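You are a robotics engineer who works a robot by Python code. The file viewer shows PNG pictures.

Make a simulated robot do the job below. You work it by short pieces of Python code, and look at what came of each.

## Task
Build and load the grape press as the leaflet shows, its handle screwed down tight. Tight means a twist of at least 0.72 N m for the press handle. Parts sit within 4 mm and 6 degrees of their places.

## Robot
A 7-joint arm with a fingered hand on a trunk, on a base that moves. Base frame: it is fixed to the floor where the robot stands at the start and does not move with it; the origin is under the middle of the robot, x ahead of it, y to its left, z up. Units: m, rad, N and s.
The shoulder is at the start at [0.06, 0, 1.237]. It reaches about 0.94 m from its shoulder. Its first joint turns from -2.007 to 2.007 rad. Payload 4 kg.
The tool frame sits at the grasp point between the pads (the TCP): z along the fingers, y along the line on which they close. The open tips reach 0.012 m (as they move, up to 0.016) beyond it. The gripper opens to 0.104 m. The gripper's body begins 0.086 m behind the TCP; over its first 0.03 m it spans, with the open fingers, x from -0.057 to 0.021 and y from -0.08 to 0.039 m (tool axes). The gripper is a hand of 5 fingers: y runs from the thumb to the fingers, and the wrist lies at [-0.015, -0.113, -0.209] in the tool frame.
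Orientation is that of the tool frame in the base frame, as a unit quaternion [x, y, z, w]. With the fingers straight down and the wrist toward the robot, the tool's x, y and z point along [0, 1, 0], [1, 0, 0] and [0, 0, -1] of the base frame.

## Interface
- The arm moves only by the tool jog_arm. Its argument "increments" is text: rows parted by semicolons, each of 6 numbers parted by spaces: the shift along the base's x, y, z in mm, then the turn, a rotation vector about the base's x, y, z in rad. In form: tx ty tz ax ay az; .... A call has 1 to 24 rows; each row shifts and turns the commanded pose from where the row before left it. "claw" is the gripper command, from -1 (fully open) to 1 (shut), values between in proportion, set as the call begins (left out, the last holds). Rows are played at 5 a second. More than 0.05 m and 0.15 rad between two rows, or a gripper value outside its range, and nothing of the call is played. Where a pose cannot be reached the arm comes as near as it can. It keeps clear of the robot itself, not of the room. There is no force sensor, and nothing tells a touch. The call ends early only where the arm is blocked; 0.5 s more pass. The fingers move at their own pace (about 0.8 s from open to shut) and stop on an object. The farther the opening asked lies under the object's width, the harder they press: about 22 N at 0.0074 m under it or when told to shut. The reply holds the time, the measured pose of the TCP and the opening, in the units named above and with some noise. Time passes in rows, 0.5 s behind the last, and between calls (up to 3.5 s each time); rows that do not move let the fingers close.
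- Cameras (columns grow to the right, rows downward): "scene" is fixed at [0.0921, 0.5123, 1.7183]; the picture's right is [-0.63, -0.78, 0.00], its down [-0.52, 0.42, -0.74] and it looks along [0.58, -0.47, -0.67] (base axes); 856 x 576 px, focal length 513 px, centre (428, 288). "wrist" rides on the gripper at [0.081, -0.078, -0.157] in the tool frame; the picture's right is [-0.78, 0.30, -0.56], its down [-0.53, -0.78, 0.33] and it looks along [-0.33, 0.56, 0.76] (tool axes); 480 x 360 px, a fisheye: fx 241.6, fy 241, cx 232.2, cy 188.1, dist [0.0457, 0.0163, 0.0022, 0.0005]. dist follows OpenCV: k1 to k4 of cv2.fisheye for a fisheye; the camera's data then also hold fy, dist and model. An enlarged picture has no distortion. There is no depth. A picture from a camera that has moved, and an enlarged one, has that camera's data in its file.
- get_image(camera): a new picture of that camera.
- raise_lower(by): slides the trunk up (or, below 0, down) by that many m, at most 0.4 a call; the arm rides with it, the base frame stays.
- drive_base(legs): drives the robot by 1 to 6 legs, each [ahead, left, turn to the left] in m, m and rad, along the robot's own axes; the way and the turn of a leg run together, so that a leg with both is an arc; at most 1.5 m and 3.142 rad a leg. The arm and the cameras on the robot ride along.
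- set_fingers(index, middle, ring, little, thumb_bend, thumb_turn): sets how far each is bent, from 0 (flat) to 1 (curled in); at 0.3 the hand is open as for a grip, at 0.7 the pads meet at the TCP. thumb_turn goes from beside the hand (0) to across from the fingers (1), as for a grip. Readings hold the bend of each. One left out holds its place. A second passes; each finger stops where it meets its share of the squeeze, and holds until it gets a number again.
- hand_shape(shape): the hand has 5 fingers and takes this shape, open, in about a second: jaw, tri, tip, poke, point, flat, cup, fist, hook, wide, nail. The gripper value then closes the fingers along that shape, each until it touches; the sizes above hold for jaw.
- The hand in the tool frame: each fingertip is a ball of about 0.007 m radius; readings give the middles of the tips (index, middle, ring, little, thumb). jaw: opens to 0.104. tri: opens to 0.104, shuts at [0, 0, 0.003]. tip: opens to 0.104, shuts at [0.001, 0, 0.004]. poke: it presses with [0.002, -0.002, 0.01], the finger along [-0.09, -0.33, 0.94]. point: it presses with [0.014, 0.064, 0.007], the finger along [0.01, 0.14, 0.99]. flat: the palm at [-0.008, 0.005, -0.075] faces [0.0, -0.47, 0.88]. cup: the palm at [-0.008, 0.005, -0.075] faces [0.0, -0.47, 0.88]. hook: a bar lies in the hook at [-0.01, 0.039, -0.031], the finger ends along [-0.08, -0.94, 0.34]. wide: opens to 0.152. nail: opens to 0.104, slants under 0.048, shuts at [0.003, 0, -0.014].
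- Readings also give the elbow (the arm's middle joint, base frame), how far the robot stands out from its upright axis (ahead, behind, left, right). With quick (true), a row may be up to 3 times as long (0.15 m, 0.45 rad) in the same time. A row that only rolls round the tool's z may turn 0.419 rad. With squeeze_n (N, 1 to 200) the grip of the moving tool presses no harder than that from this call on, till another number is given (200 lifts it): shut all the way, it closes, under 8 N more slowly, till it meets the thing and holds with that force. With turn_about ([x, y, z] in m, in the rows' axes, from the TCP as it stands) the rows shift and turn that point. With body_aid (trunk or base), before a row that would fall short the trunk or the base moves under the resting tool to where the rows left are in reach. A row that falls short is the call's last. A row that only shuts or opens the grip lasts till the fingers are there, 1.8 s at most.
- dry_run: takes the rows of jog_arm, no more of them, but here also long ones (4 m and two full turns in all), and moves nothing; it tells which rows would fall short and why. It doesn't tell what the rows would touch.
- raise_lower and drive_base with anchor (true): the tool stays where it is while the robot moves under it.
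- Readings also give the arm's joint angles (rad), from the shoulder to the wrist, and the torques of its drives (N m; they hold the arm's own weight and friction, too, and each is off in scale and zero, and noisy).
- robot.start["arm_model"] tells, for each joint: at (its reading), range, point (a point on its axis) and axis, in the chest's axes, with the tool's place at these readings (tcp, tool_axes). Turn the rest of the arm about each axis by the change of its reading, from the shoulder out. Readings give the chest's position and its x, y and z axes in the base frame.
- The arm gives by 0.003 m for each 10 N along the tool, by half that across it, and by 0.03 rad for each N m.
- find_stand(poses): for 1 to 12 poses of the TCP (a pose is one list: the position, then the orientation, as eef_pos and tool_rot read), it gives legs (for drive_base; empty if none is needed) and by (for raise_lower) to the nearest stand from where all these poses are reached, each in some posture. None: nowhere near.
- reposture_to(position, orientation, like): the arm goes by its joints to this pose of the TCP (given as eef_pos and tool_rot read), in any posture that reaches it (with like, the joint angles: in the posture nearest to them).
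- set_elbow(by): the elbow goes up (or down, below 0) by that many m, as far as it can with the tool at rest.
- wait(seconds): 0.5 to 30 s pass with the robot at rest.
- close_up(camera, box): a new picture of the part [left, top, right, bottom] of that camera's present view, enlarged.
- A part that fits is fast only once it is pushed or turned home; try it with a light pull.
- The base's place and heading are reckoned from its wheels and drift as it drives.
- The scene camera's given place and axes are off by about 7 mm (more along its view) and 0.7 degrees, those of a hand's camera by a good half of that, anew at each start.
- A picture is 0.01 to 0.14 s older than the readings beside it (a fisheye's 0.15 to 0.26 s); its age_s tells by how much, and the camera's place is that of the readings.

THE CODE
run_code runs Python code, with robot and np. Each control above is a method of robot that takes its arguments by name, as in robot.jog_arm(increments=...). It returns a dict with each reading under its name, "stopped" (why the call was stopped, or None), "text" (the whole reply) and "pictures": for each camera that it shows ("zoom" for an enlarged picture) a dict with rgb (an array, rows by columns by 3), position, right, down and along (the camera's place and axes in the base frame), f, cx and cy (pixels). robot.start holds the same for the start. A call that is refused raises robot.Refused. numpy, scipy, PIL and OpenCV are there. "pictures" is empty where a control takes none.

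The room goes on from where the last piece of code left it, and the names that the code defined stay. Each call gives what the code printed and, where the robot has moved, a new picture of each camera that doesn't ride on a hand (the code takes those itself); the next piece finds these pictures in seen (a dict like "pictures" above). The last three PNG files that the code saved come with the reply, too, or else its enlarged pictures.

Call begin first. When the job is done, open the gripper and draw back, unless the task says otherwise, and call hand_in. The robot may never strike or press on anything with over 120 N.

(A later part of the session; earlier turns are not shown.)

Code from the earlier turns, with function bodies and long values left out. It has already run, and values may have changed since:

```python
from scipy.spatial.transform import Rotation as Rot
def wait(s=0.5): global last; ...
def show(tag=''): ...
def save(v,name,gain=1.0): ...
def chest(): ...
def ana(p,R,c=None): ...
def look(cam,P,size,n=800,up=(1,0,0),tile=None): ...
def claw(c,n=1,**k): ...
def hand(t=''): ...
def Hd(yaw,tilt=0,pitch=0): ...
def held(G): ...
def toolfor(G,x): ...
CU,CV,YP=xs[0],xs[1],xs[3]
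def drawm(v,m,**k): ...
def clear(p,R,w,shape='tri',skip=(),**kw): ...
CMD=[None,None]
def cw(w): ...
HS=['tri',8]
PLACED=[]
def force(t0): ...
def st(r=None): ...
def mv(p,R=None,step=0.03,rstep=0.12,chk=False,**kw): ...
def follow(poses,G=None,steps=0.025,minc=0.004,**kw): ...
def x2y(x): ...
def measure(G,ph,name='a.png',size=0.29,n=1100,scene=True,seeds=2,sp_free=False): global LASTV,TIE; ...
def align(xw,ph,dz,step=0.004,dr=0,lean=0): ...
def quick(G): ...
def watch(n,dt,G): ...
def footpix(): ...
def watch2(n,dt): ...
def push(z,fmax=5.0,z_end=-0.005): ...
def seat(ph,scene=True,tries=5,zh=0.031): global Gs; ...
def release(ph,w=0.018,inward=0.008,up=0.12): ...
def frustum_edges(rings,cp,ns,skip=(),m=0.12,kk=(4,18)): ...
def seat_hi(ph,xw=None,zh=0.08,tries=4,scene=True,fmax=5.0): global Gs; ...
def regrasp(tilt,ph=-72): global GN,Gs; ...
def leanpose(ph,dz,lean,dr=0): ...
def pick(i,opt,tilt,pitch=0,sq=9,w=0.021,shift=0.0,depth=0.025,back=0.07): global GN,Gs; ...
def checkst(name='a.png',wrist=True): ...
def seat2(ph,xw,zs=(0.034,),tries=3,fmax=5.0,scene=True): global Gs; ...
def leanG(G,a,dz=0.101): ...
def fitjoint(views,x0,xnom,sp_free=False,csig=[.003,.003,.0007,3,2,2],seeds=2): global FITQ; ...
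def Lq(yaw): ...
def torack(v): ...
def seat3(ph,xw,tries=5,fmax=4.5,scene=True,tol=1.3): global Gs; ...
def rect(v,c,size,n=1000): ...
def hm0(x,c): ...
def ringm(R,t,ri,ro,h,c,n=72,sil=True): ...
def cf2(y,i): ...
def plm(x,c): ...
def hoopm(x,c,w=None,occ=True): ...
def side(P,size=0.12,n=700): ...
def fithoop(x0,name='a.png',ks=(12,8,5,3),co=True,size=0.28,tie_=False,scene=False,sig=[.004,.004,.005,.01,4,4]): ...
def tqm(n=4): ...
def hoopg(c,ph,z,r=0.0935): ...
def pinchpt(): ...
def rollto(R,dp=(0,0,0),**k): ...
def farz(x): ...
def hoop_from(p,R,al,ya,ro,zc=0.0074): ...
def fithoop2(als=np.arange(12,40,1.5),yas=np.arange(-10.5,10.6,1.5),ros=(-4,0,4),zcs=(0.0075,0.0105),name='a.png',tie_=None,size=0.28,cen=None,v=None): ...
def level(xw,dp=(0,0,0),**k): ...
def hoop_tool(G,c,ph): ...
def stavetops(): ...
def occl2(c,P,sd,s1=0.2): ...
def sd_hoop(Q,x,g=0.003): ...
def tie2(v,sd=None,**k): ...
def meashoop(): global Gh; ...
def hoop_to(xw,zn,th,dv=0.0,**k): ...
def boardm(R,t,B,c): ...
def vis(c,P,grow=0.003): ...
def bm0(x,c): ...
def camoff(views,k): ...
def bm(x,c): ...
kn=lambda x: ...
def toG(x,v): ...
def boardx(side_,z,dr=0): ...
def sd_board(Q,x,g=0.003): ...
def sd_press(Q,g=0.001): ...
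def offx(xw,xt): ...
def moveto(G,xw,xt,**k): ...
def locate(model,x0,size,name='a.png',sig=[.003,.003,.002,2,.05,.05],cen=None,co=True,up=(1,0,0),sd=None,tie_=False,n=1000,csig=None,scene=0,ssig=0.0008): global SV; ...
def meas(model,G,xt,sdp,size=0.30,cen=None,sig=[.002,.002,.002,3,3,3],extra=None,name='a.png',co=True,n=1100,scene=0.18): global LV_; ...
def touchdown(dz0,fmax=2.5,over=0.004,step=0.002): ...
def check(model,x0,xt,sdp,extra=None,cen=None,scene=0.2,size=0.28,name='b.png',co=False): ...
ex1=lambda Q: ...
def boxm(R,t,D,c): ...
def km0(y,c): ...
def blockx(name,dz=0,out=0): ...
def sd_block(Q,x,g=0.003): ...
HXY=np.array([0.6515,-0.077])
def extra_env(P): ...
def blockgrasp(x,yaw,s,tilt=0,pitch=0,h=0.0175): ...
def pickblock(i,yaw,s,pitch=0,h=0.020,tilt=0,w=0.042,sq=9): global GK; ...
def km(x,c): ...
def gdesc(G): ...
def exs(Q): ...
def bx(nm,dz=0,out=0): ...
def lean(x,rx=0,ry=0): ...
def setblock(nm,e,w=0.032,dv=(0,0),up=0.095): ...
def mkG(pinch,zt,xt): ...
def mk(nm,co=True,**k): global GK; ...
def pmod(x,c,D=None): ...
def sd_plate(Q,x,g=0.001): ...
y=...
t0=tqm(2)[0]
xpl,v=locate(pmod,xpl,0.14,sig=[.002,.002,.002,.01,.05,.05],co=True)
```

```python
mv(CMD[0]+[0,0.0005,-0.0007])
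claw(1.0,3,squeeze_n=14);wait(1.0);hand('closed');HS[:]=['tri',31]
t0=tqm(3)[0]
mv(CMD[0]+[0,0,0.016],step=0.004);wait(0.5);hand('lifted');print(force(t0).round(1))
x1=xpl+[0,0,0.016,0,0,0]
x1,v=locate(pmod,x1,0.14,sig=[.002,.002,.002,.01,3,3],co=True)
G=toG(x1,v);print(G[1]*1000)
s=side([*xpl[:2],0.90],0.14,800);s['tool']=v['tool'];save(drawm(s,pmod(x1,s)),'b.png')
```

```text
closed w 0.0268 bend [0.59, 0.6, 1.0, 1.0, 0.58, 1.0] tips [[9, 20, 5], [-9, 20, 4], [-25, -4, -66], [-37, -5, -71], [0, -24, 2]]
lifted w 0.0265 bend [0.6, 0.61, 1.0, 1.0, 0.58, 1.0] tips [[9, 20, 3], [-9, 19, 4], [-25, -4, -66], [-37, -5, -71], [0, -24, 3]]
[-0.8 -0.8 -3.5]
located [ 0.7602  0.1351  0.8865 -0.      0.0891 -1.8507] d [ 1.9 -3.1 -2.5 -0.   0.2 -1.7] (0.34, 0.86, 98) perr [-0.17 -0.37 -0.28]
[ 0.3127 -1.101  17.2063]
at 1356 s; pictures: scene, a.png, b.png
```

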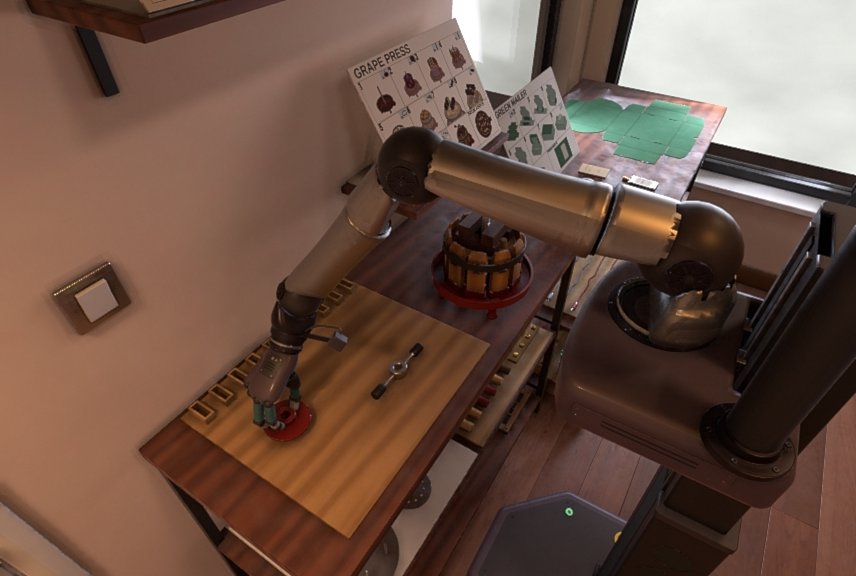

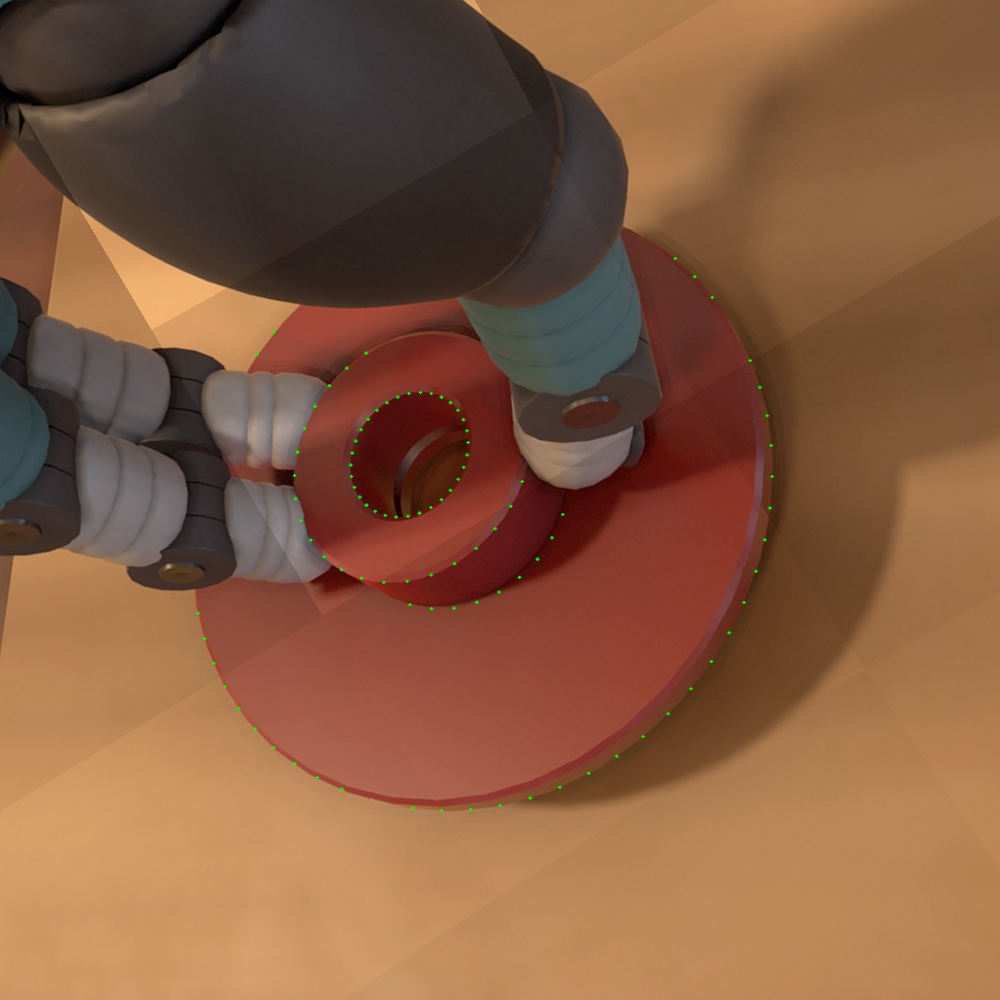

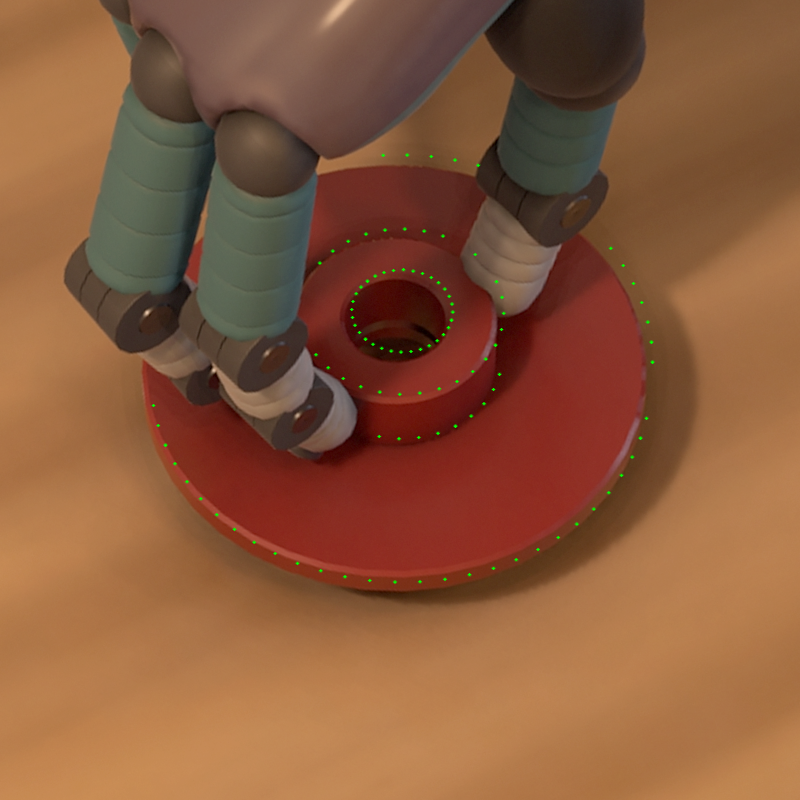

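```python
PXY=None
wait(3.0);hand()
x2,v=locate(pmod,held(G),0.14,sig=[.002,.002,.002,.01,3,3],co=True)
G2=toG(x2,v);print(G2[1]*1000,np.degrees(Rot.from_matrix(G2[0]@G[0].T).as_rotvec()))
assert np.linalg.norm(G2[1]-G[1])<0.0015
G=G2
a=np.arange(24)*2*np.pi/24
PLS=np.vstack([np.c_[0.0425*np.cos(a),0.0425*np.sin(a),0*a+0.0025,0*a+0.003],np.c_[0.025*np.cos(a),0.025*np.sin(a),0*a+0.0025,0*a+0.003],np.c_[0.013*np.cos(a),0.013*np.sin(a),0*a+0.0025,0*a+0.003]])
kw=dict(w=31,shape='tri',extra=extra_env,spheres=PLS)
pA,RA=toolfor(G,[CU,CV,1.135,0,0,0])
follow([(CMD[0]+[0,0,0.04],CMD[1])],G,minc=0.01,steps=0.012,**kw)
follow([(np.array([0.68,-0.05,1.12]),RA),(np.array([0.64,-0.25,1.165]),RA),(pA+[0,0,0.01],RA),(pA,RA)],G,minc=0.015,steps=0.02,**kw);wait(0.5);show();hand()
xt=np.array([CU,CV,1.135,0,0,0.])
G,xw,e=meas(pmod,G,xt,sd_plate,size=0.30,cen=np.array([CU,CV,1.05]),sig=[.002,.002,.002,.01,3,3],extra=exs);print(G[1]*1000)
```

```text
w 0.0262 bend [0.59, 0.6, 1.0, 1.0, 0.58, 1.0] tips [[9, 20, 6], [-9, 20, 4], [-25, -4, -66], [-37, -5, -71], [0, -23, 3]]
located [ 0.7605  0.1353  0.8864 -0.0032 -0.1278 -1.9541] d [ 0.3  0.1 -0.  -0.  -0.2 -0.1] (0.36, 0.86, 99) perr [-0.15 -0.27 -0.38]
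[ 0.0105 -0.9787 17.2182] [ 0.2225 -0.1078  0.0037]
clear (0.0245, 'table', 'index', 0, np.float64(0.0))
clear (0.0228, 'spindle', 'part', 3, np.float64(1.0))
 p [ 0.6332 -0.4079  1.1543] w 0.0263 q [ 0.634  0.948 -0.246  1.175  0.6    1.585 -2.546]
 w 0.0263 bend [0.59, 0.6, 1.0, 1.0, 0.58, 1.0] tips [[10, 20, 4], [-9, 20, 4], [-25, -4, -66], [-37, -5, -71], [0, -23, 3]]
tie [ 0.04  0.35 -0.85] -0.01 0.47 0.81 175 score 1.72
 wrist only (0.28, 0.91, 99) joint-wrist [-0.   0.1 -0.1  0.   0.4  0.3] cam [ 0.5 -0.7]
located [ 0.6323 -0.4085  1.1359 -0.1456 -1.5461  1.8342] d [-0.3  0.4 -1.3 -0.  -1.4  2. ] (0.47, 0.86, 175) perr [-0.39 -1.39  2.14]
off [-0.7 -1.1  0.9 -1.5  1.8 -0.1]
[ 0.3653 -0.9349 17.6515]
at 1371 s; pictures: scene, a.png
```

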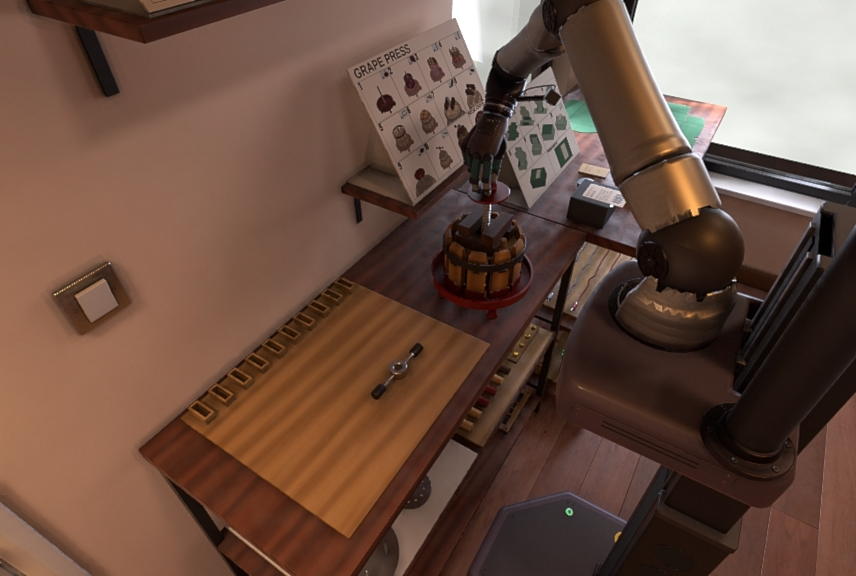

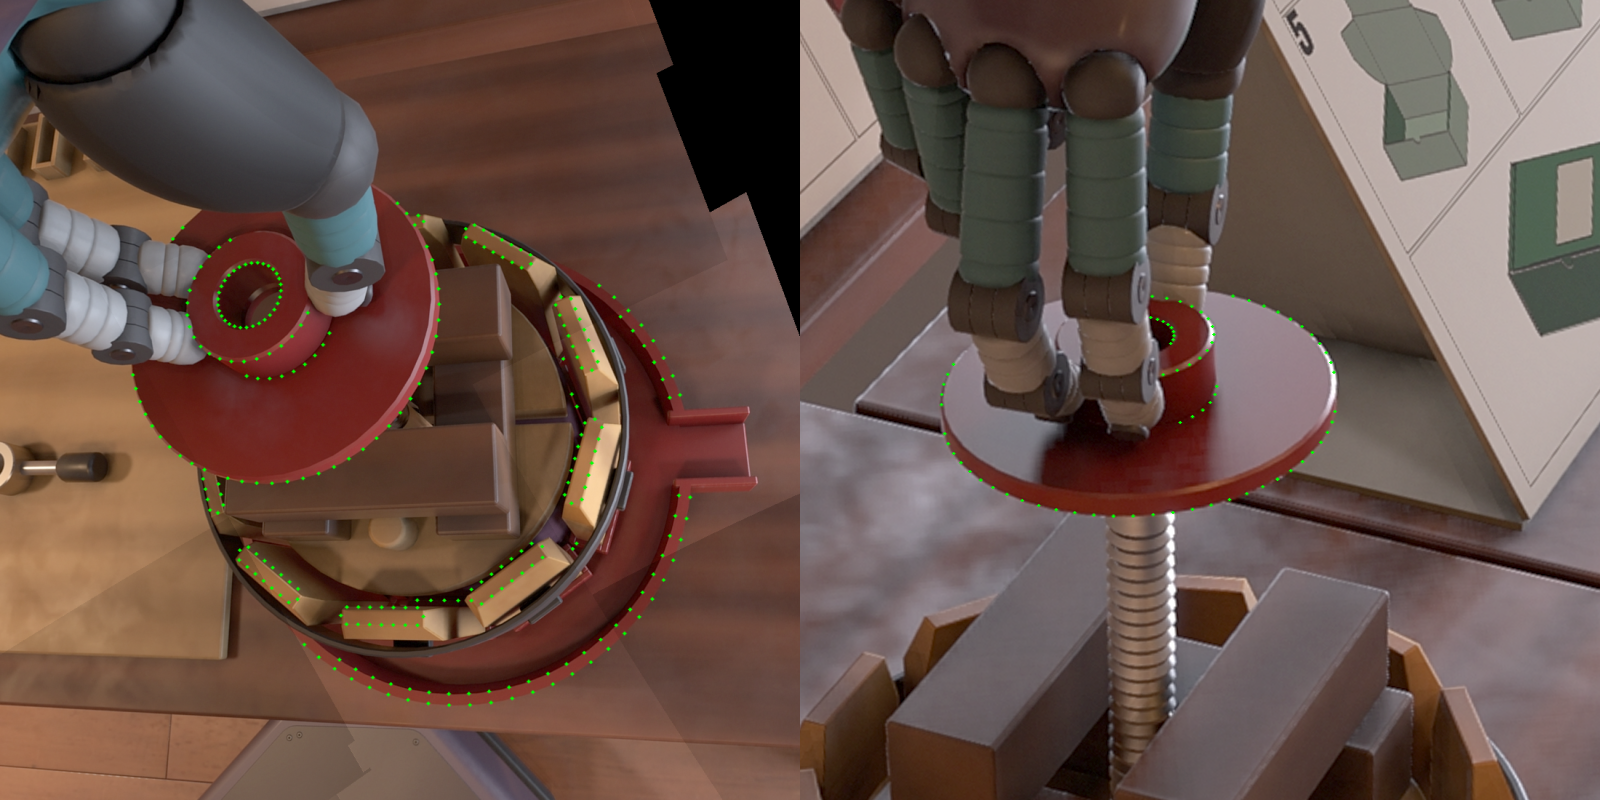

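```python
xt=np.array([CU,CV,1.1175,xw[3],0,0.])
moveto(G,xw,xt,step=0.008);wait(0.5)
G,xw,e=meas(pmod,G,xt,sd_plate,size=0.30,cen=np.array([CU,CV,1.05]),sig=[.002,.002,.002,.01,3,3],extra=exs);print(G[1]*1000)
```

```text
tie [-0.15  0.61 -1.5 ] 0.03 0.4 0.83 171 score 1.75
 wrist only (0.29, 0.89, 100) joint-wrist [-0.1  0.2 -0.1  0.   0.5  0.4] cam [ 0.1 -0.9]
located [ 0.6326 -0.4077  1.117  -0.146   0.6135 -0.4371] d [-0.4  0.4 -1.6  0.   0.8 -0.7] (0.45, 0.88, 177) perr [-0.32 -1.61  2.38]
off [-0.4 -0.2 -0.5  0.6 -0.4 -0. ]
[ 0.5912 -1.1653 17.7042]
at 1372 s; pictures: scene, a.png
```

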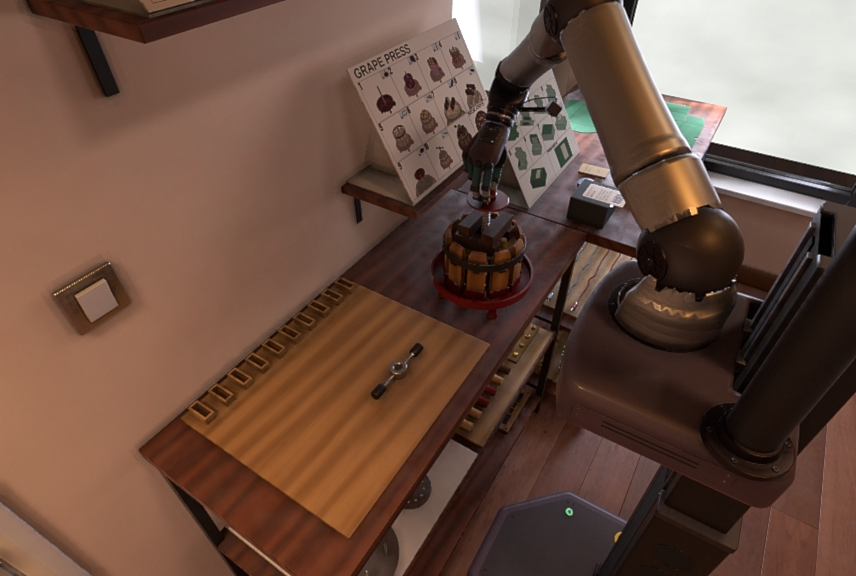

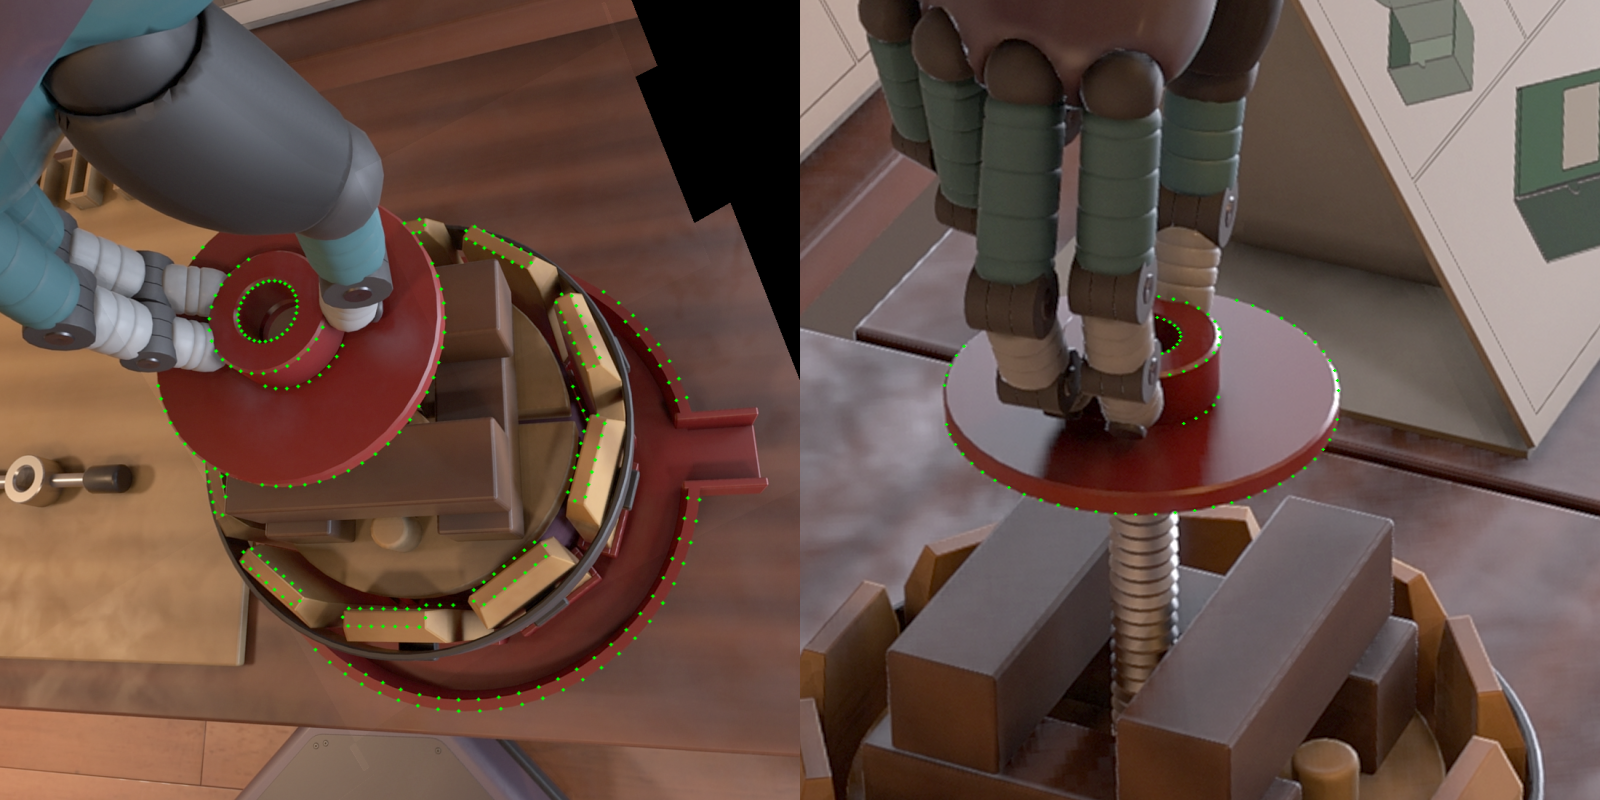

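```python
def down(dist,step=0.002,fmax=5,t0=None,dxy=(0,0)):
    t0=tqm(2)[0] if t0 is None else t0;log=[];n=int(round(dist/step))
    for k in range(n):
        mv(CMD[0]+[dxy[0]/n,dxy[1]/n,-step]);F=force(t0);log.append((round((k+1)*step*1000,1),*F.round(1).tolist()))
        if F[2]>fmax or np.hypot(*F[:2])>2*fmax:print('force stop');break
    print(log);return t0
tP=down(0.024)
xt=np.array([CU,CV,1.093,xw[3],0,0.]);wait(0.5)
G,xw,e=meas(pmod,G,xt,sd_plate,size=0.30,cen=np.array([CU,CV,1.05]),sig=[.002,.002,.002,.01,3,3],extra=exs);print(G[1]*1000)
```

```text
[(2.0, 0.0, -0.0, 1.0), (4.0, 0.0, -0.3, 0.8), (6.0, -0.1, 0.1, 0.4), (8.0, -0.3, 0.3, -0.4), (10.0, 0.1, -0.3, 1.1), (12.0, -0.0, 0.1, 0.4), (14.0, -0.1, -0.0, 0.6), (16.0, -0.2, -0.1, 0.7), (18.0, -0.2, 0.2, 0.0), (20.0, -0.0, 0.9, -0.2), (22.0, -0.1, -0.6, 1.1), (24.0, -0.2, 0.2, 0.0)]
tie [-1.13  0.48 -1.66] 0.09 0.44 0.82 171 score 1.70
 wrist only (0.27, 0.92, 78) joint-wrist [ 0.1  0.1 -0.2 -0.   0.3  0. ] cam [ 0.3 -0.8]
located [ 0.6331 -0.408   1.0923 -0.1895  0.5537 -0.1062] d [-1.2  0.5 -1.8  0.  -0.1  0.4] (0.39, 0.87, 147) perr [ 1.17 -1.86  2.01]
off [ 0.1 -0.5 -0.7  0.6 -0.1 -0. ]
[ 0.6315 -1.1102 17.8661]
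at 1380 s; pictures: scene, a.png
```

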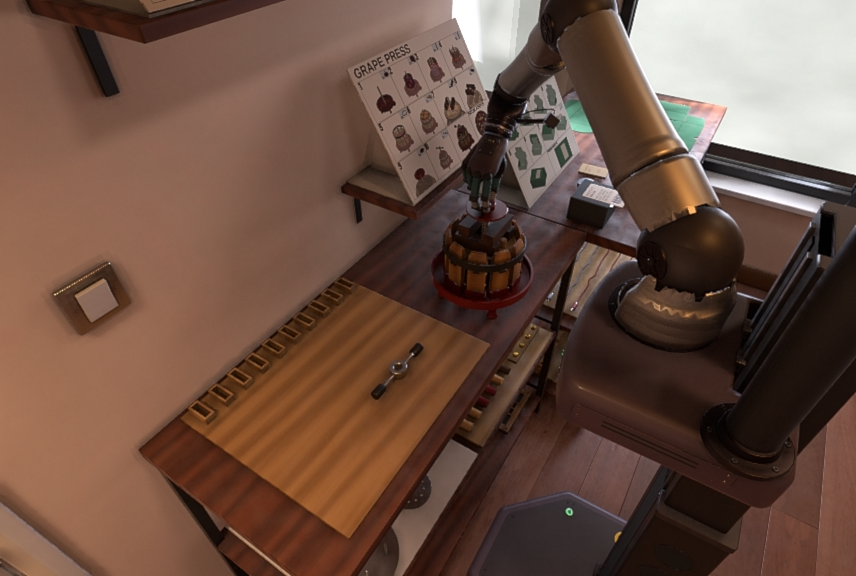

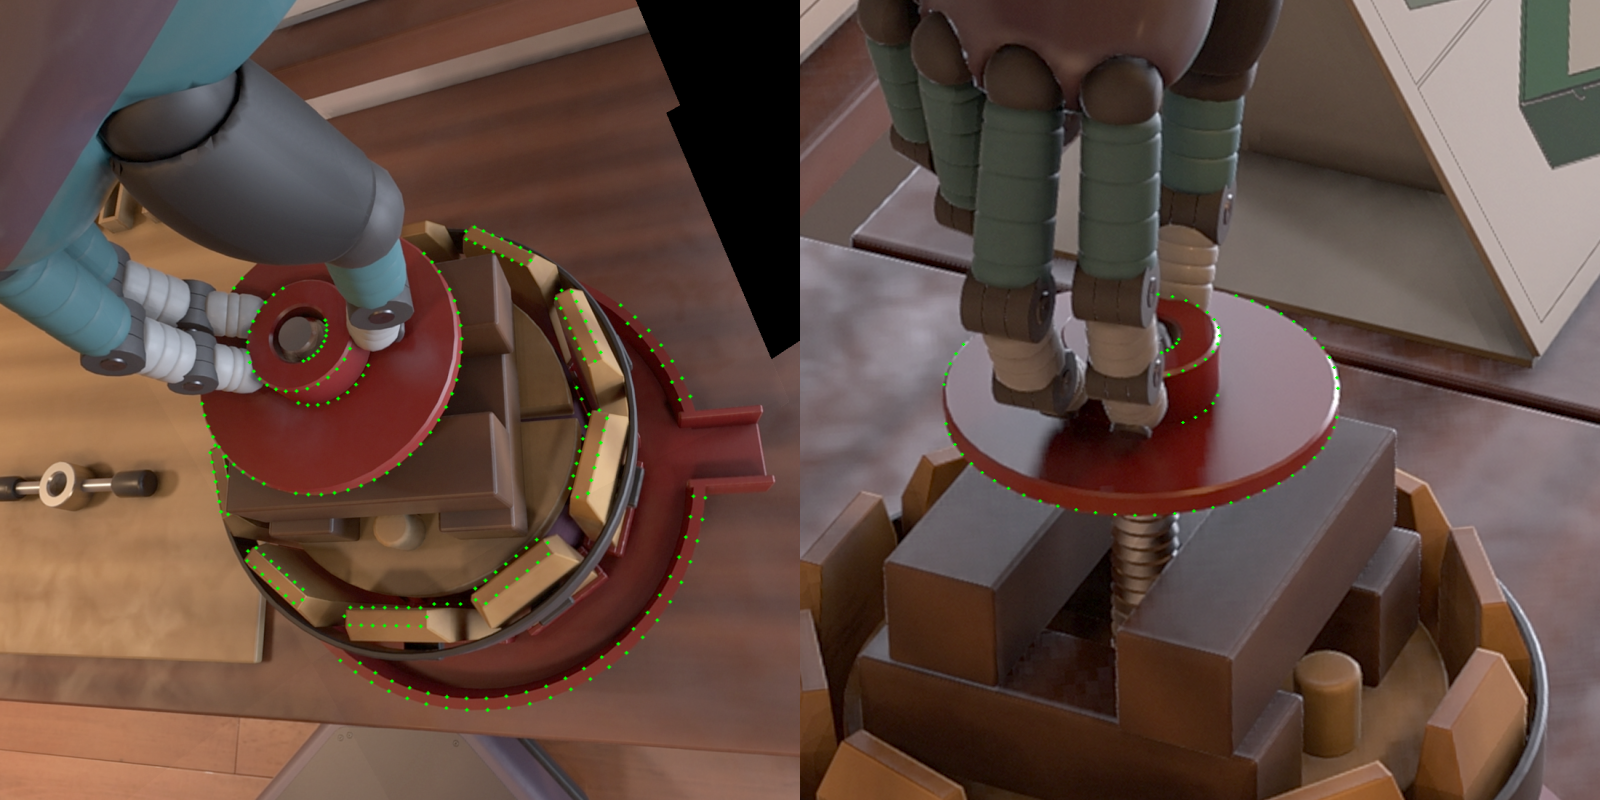

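```python
tP=down(0.018,dxy=(0,0.0003),t0=tP)
tP=down(0.010,step=0.00125,fmax=4.0,t0=tP)
xt=np.array([CU,CV,1.0675,xw[3],0,0.]);wait(0.5)
G,xw,e=meas(pmod,G,xt,sd_plate,size=0.30,cen=np.array([CU,CV,1.05]),sig=[.002,.002,.002,.01,3,3],extra=lambda Q:exs(Q)+0.001);print(G[1]*1000);hand()
```

```text
[(2.0, -0.3, -0.3, -0.1), (4.0, -0.2, -0.2, 0.5), (6.0, -0.3, 0.6, 1.1), (8.0, -0.3, 0.1, -0.2), (10.0, -0.5, 0.3, 0.8), (12.0, 0.5, -0.2, 1.1), (14.0, -0.0, -0.2, 0.4), (16.0, 0.2, -0.4, 0.9), (18.0, 0.1, -0.0, 0.3)]
force stop
[(1.2, -0.2, 0.7, 0.0), (2.5, -0.1, -0.7, 1.4), (3.8, 0.4, 0.2, -0.4), (5.0, -0.1, -0.4, 0.5), (6.2, 0.2, -0.2, 1.0), (7.5, 0.3, 0.5, 0.8), (8.8, 1.2, -0.6, 5.9)]
tie [ 0.18  1.34 -0.24] 0.02 0.45 0.78 172 score 1.72
 wrist only (0.31, 0.86, 71) joint-wrist [-0.   0.1 -0.6 -0.  -0.4  0.7] cam [ 0.1 -1.1]
located [ 0.6333 -0.4083  1.0686 -0.1792 -0.0601  0.4222] d [ 0.5  1.3  0.1 -0.  -0.5  0.5] (0.46, 0.88, 135) perr [-0.13 -3.23  3.24]
off [ 0.4 -0.8  1.1 -0.1  0.4  0. ]
[ 0.3601 -1.1607 17.5552]
 w 0.0256 bend [0.59, 0.61, 1.0, 1.0, 0.58, 1.0] tips [[8, 20, 5], [-10, 20, 4], [-25, -4, -66], [-37, -5, -71], [0, -22, 3]]
at 1389 s; pictures: scene, a.png
```

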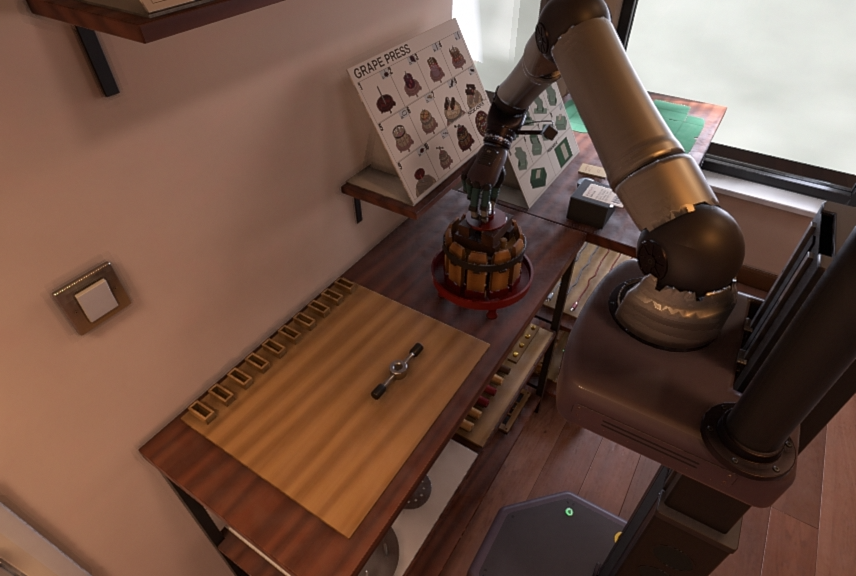

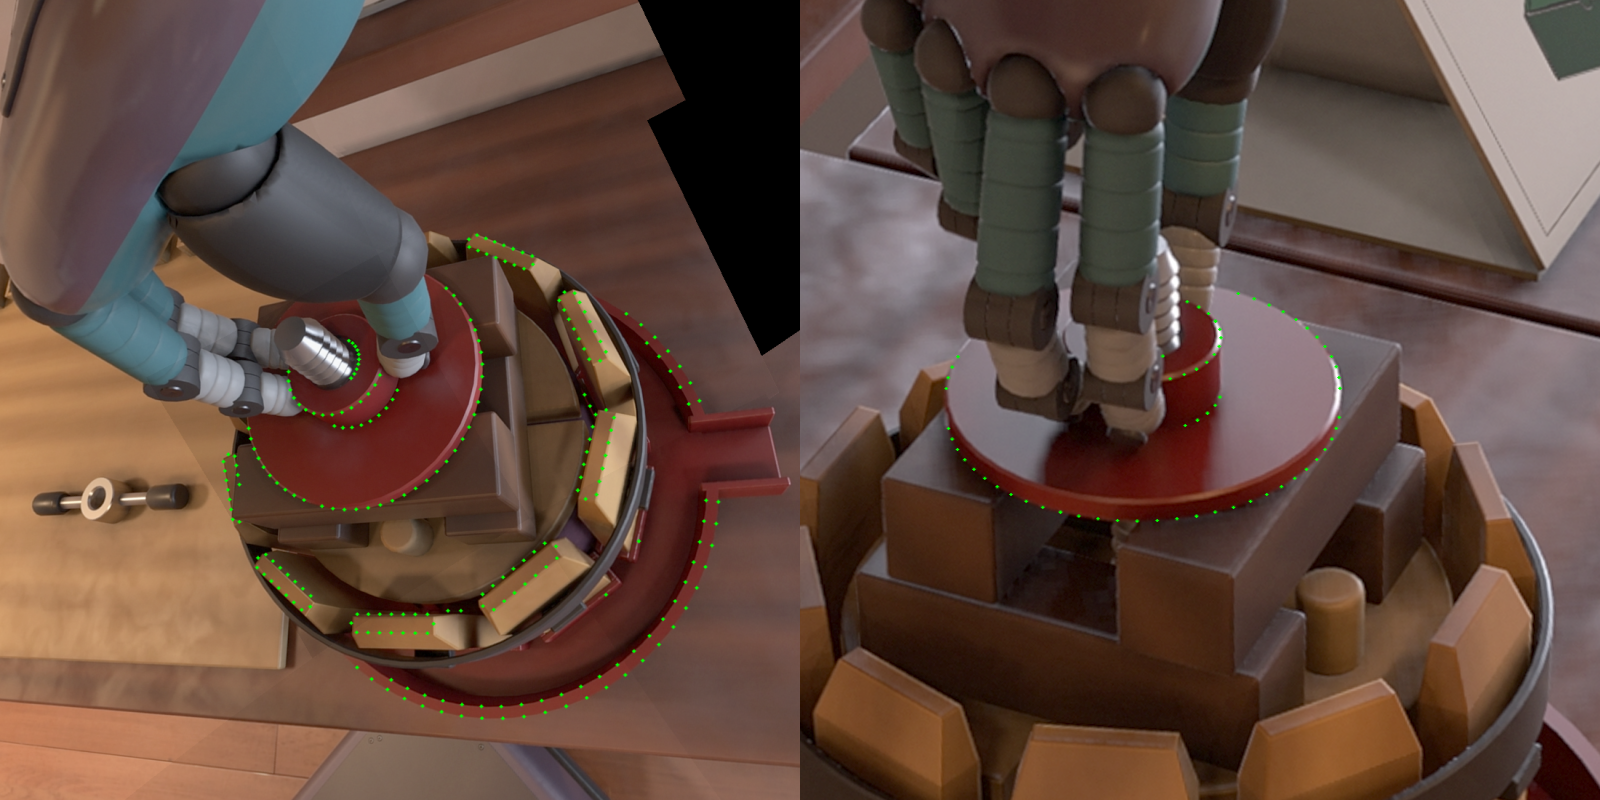

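```python
mv(CMD[0]+[0,0,0.0006])
claw(cw(0.048),3);HS[:]=['tri',48];hand()
mv(CMD[0]+[0,0,0.012],step=0.006);mv(CMD[0]+[0,0,0.05],step=0.015);wait(0.5)
XPL=check(pmod,np.array([CU,CV,1.068,0,0,0.]),np.array([CU,CV,1.0675,0,0,0.]),sd_plate,extra=lambda Q:exs(Q)+0.001,cen=np.array([CU,CV,1.05]),name='a.png')
save(side([CU,CV,1.09],0.08,900),'b.png')
save(look('wrist',[CU,CV,1.10],0.07,800),'c.png')
```

```text
w 0.0513 bend [0.51, 0.52, 0.95, 0.96, 0.49, 1.0] tips [[8, 31, 4], [-9, 30, 4], [-25, -7, -56], [-36, -8, -62], [-1, -36, 4]]
tie [-0.2   0.68 -0.65] 0.01 0.4 0.86 196 score 1.75
 wrist only (0.39, 0.86, 99) joint-wrist [-0.  -0.   0.   1.8 -0.1  0. ] cam [ 0.3 -1.3]
located [ 0.6332 -0.4082  1.0689  1.7258 -0.1736 -0.0882] d [ 0.3 -0.7  0.9  1.7 -0.2 -0.1] (0.45, 0.88, 207) perr [ 0.4  -2.02  0.99]
off [ 0.3 -0.7  1.4 -0.2 -0.1  1.7]
at 1394 s; pictures: scene, a.png, b.png, c.png
```

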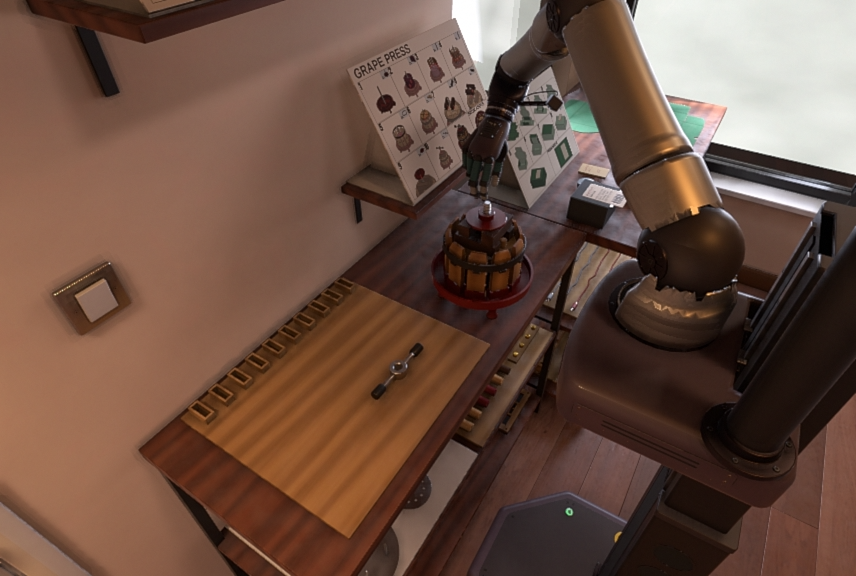

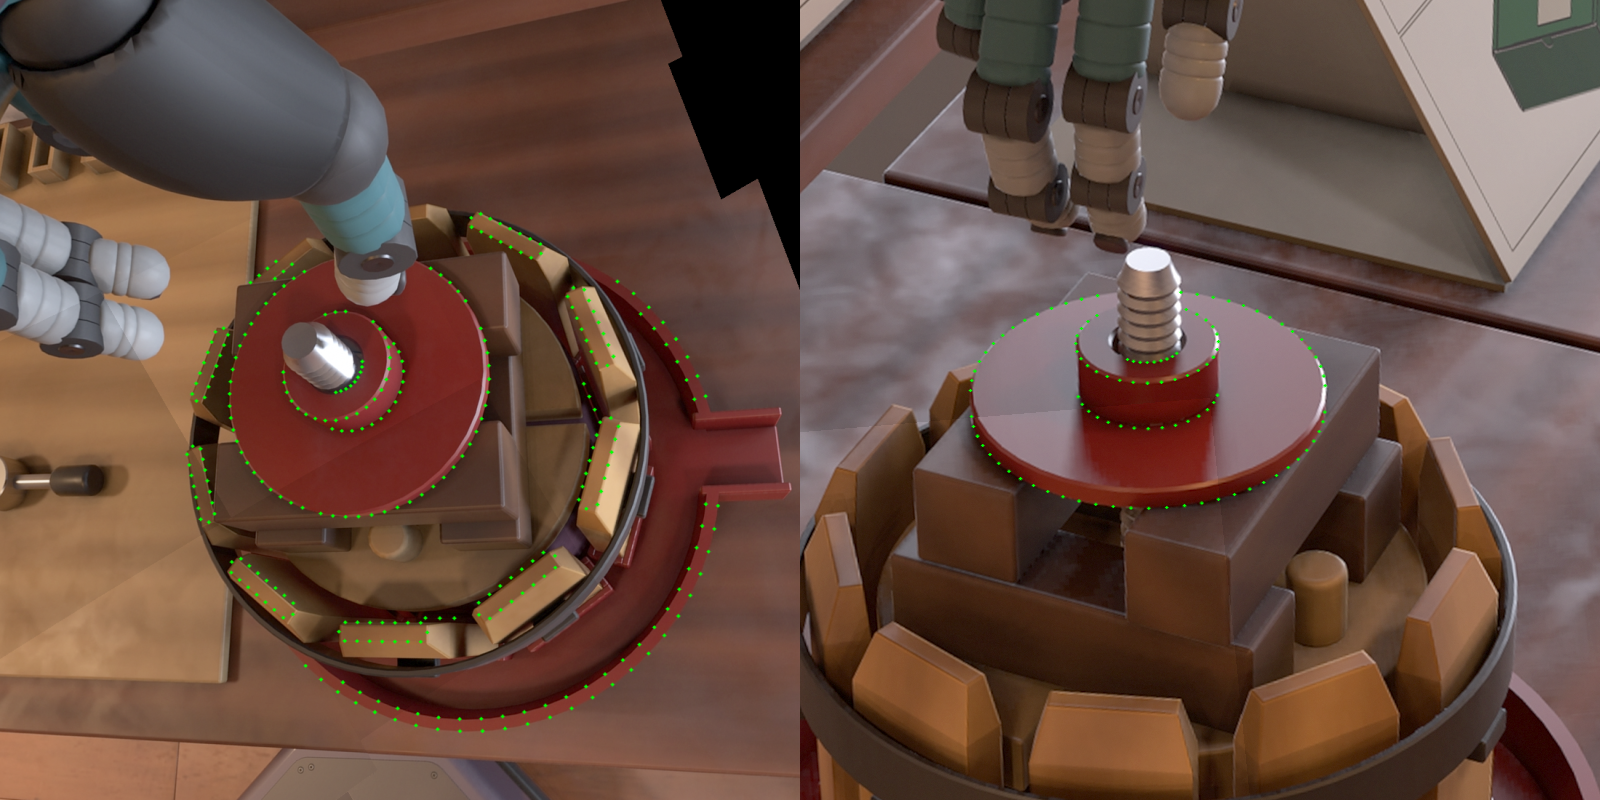

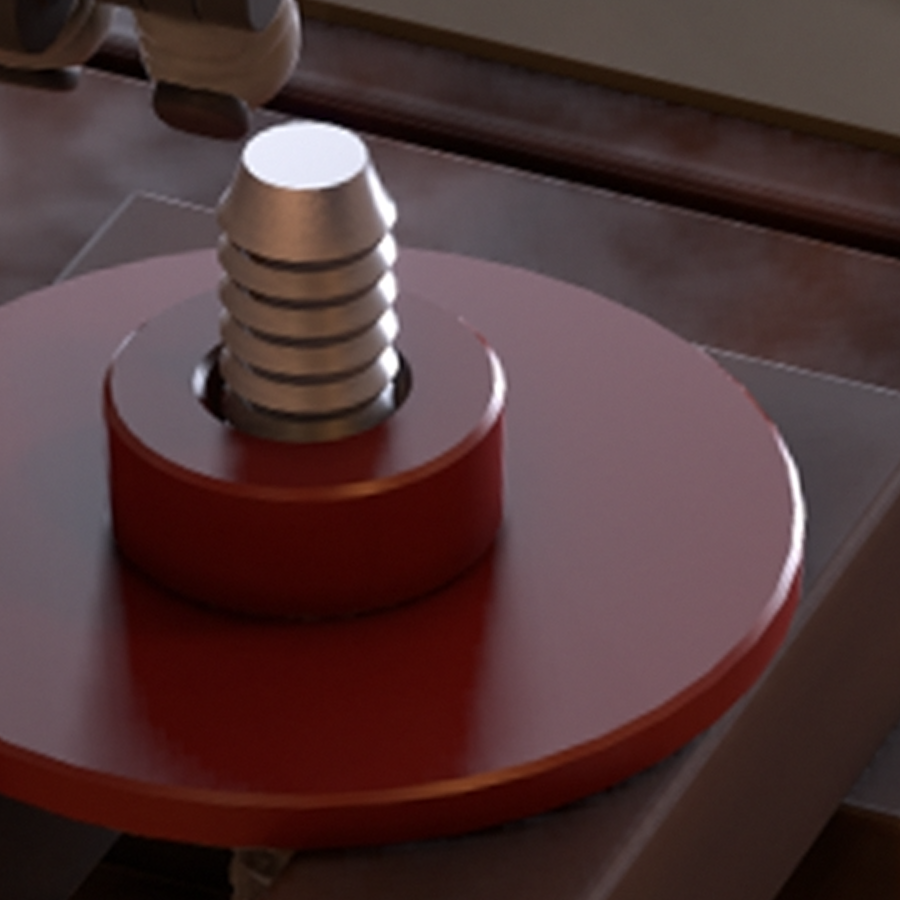

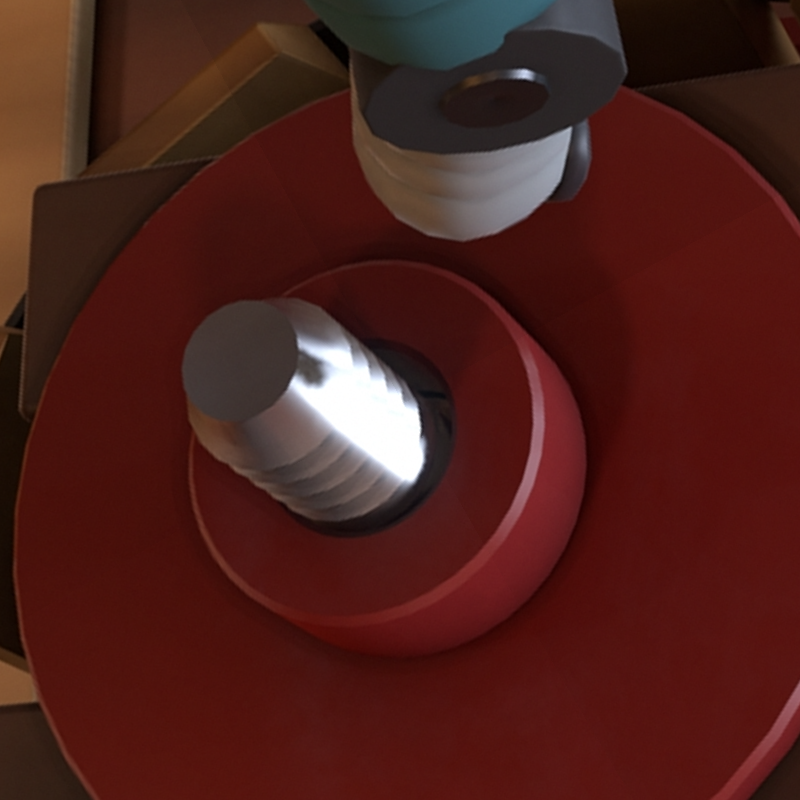

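```python
_ee=extra_env
def extra_env(P):
    D=_ee(P);D['plate']=sd_plate(P,XPL,0);return D
c0,Rc=chest();print(c0)
for dz in (0,-0.1,-0.18):
    print('chest',c0[2]+dz)
    for yw in range(135,-226,-30):
        o=[x for x in ana([CU,CV,1.122],Hd(yw),c0+[0,0,dz]) if x[2][5]>0 and abs(x[0])<1]
        o2=[x for x in ana([CU,CV,1.122],Hd(yw),c0+[0,0,dz]) if x[2][5]>0]
        print(yw,o[0][2].round(2) if o else None,[int(round(x[0])) for x in o2],clear([CU,CV,1.122],Hd(yw),31,placed=PLACED,extra=extra_env,skip=('spindle','plate','blkF','blkN','blkL','blkR')) if dz==0 else '')
    print('handle',[ (int(round(x[0])),x[2].round(2)) for x in ana([*HXY,0.885],Hd(0),c0+[0,0,dz]) if abs(x[0])<16])
```

```text
[ 0.1734 -0.1225  1.3368]
chest 1.3368
135 None [15, 30, 45, -45, 60, -60] (0.0808, 'knobN', 'index')
105 [ 0.73  1.02 -0.    1.13  0.34  1.56 -2.66] [0, 15, -15, 30, -30, 45, 60] (0.0839, 'knobN', 'index')
75 [ 0.81  0.92 -0.    1.31  0.56  1.32 -2.37] [0, 15, -15, 30, -30, 45, -45, 60, -60] (0.0834, 'knobF', 'middle')
45 [ 0.86  0.81 -0.    1.54  0.79  1.   -2.15] [0, 15, -15, 30, -30, 45, -45, 60, -60] (0.0805, 'knobF', 'middle')
15 [ 0.85  0.7  -0.    1.77  1.08  0.65 -1.99] [0, 15, -15, 30, -30, 45, -45, 60, -60] (0.0774, 'shelf', 'middle')
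-15 [ 0.77  0.61 -0.    1.94  1.57  0.29 -1.98] [0, 15, -15, 30, -30, 45, -45, 60, -60] (0.08, 'knobF', 'index')
-45 [ 0.62  0.58 -0.    2.   -2.24  0.13  2.38] [0, 15, -15, 30, -30, 45, -45, 60, -60] (0.0809, 'knobF', 'index')
-75 [ 0.48  0.62  0.    1.93 -1.32  0.48  2.02] [0, 15, -15, 30, -30, 45, -45, 60, -60] (0.0841, 'knobF', 'index')
-105 [ 0.41  0.71 -0.    1.75 -0.93  0.84  2.14] [0, 15, -15, 30, -30, 45, -45, 60, -60] (0.0838, 'knobN', 'middle')
-135 [ 0.41  0.82 -0.    1.52 -0.65  1.17  2.34] [0, 15, -15, 30, -30, 45, -45, 60, -60] (0.0807, 'knobN', 'middle')
-165 [ 0.46  0.94 -0.    1.28 -0.4   1.45  2.59] [0, 15, -15, 30, -30, 45, -45, -60] (0.0801, 'knobN', 'middle')
-195 [ 0.54  1.02  0.    1.11 -0.16  1.63  2.92] [0, -15, -30, -45, 60, -60] (0.0801, 'knobN', 'index')
-225 None [15, 30, 45, -45, 60, -60] (0.0808, 'knobN', 'index')
handle [(0, array([-0.08,  1.26, -0.  ,  1.95,  0.09, -0.72,  0.01])), (15, array([ 0.14,  1.28,  0.21,  1.95,  0.18, -0.75, -0.31])), (-15, array([-0.31,  1.28, -0.21,  1.95, -0.02, -0.71,  0.34]))]
chest 1.2368
135 None [15, 30, 45] 
105 [ 0.73  0.87 -0.    1.09  0.35  1.74 -2.59] [0, 15, -15, 30, -30, 45, -45, 60] 
75 [ 0.81  0.76  0.    1.27  0.54  1.49 -2.27] [0, 15, -15, 30, -30, 45, -45, 60] 
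45 [ 0.86  0.63  0.    1.51  0.71  1.16 -1.98] [0, 15, -15, 30, -30, 45, -45, 60, -60] 
15 [ 0.85  0.49 -0.    1.74  0.86  0.79 -1.69] [0, 15, -15, 30, -30, 45, -45, 60, -60] 
-15 [ 0.77  0.38 -0.    1.9   0.84  0.39 -1.21] [0, 15, -15, 30, -30, 45, -45, 60, -60] 
-45 [ 0.62  0.34  0.    1.96 -0.49  0.22  0.62] [0, 15, -15, 30, -30, 45, -45, 60, -60] 
-75 [ 0.48  0.39 -0.    1.89 -0.92  0.6   1.55] [0, 15, -15, 30, -30, 45, -45, 60, -60] 
-105 [ 0.41  0.51 -0.    1.71 -0.79  0.99  1.91] [0, 15, -15, 30, -30, 45, -45, 60, -60] 
-135 [ 0.41  0.65  0.    1.48 -0.61  1.34  2.2 ] [0, 15, -15, 30, -30, 45, -45, 60, -60] 
-165 [ 0.46  0.78  0.    1.25 -0.4   1.63  2.52] [0, 15, -15, 30, -30, 45, -45, -60] 
-195 [ 0.54  0.88  0.    1.07 -0.16  1.82  2.89] [0, -15, -30, -45, -60] 
-225 None [15, 30, 45] 
handle [(0, array([-0.08,  0.94,  0.  ,  2.13,  0.11, -0.58, -0.01])), (15, array([ 0.19,  0.97,  0.29,  2.13, -2.83,  0.62,  2.73])), (15, array([ 0.19,  0.97,  0.29,  2.13,  0.31, -0.62, -0.41])), (-15, array([-0.36,  0.97, -0.29,  2.13, -0.12, -0.58,  0.41]))]
chest 1.1568
135 None [] 
105 [ 0.73  0.79 -0.    0.98  0.36  1.9  -2.53] [0, 15, -15, 30, 45, 60] 
75 [ 0.81  0.67 -0.    1.18  0.54  1.64 -2.17] [0, 15, -15, 30, -30, 45, -45, 60] 
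45 [ 0.86  0.52  0.    1.42  0.67  1.31 -1.85] [0, 15, -15, 30, -30, 45, -45, 60, -60] 
15 [ 0.85  0.37 -0.    1.65  0.73  0.94 -1.49] [0, 15, -15, 30, -30, 45, -45, 60, -60] 
-15 [ 0.77  0.25  0.    1.81  0.56  0.57 -0.89] [0, 15, -15, 30, -30, 45, -45, 60, -60] 
-45 [ 0.62  0.2   0.    1.87 -0.25  0.44  0.36] [0, 15, -15, 30, -30, 45, -45, 60, -60] 
-75 [ 0.48  0.26 -0.    1.8  -0.71  0.75  1.29] [0, 15, -15, 30, -30, 45, -45, 60, -60] 
-105 [ 0.41  0.39 -0.    1.62 -0.71  1.15  1.75] [0, 15, -15, 30, -30, 45, -45, 60, -60] 
-135 [ 0.41  0.54 -0.    1.39 -0.59  1.5   2.1 ] [0, 15, -15, 30, -30, 45, -45, -60] 
-165 [ 0.46  0.69  0.    1.15 -0.41  1.8   2.44] [0, 15, -15, 30, -30, -45, -60] 
-195 None [] 
-225 None [] 
handle [(0, array([-0.08,  0.66, -0.  ,  2.21,  0.16, -0.38, -0.07])), (15, array([ 0.28,  0.71,  0.4 ,  2.21, -2.61,  0.47,  2.53])), (15, array([ 0.28,  0.71,  0.4 ,  2.21,  0.53, -0.47, -0.61])), (-15, array([-0.45,  0.71, -0.4 ,  2.21, -0.3 , -0.4 ,  0.55]))]
at 1394 s; pictures: none, as the robot has not moved
```

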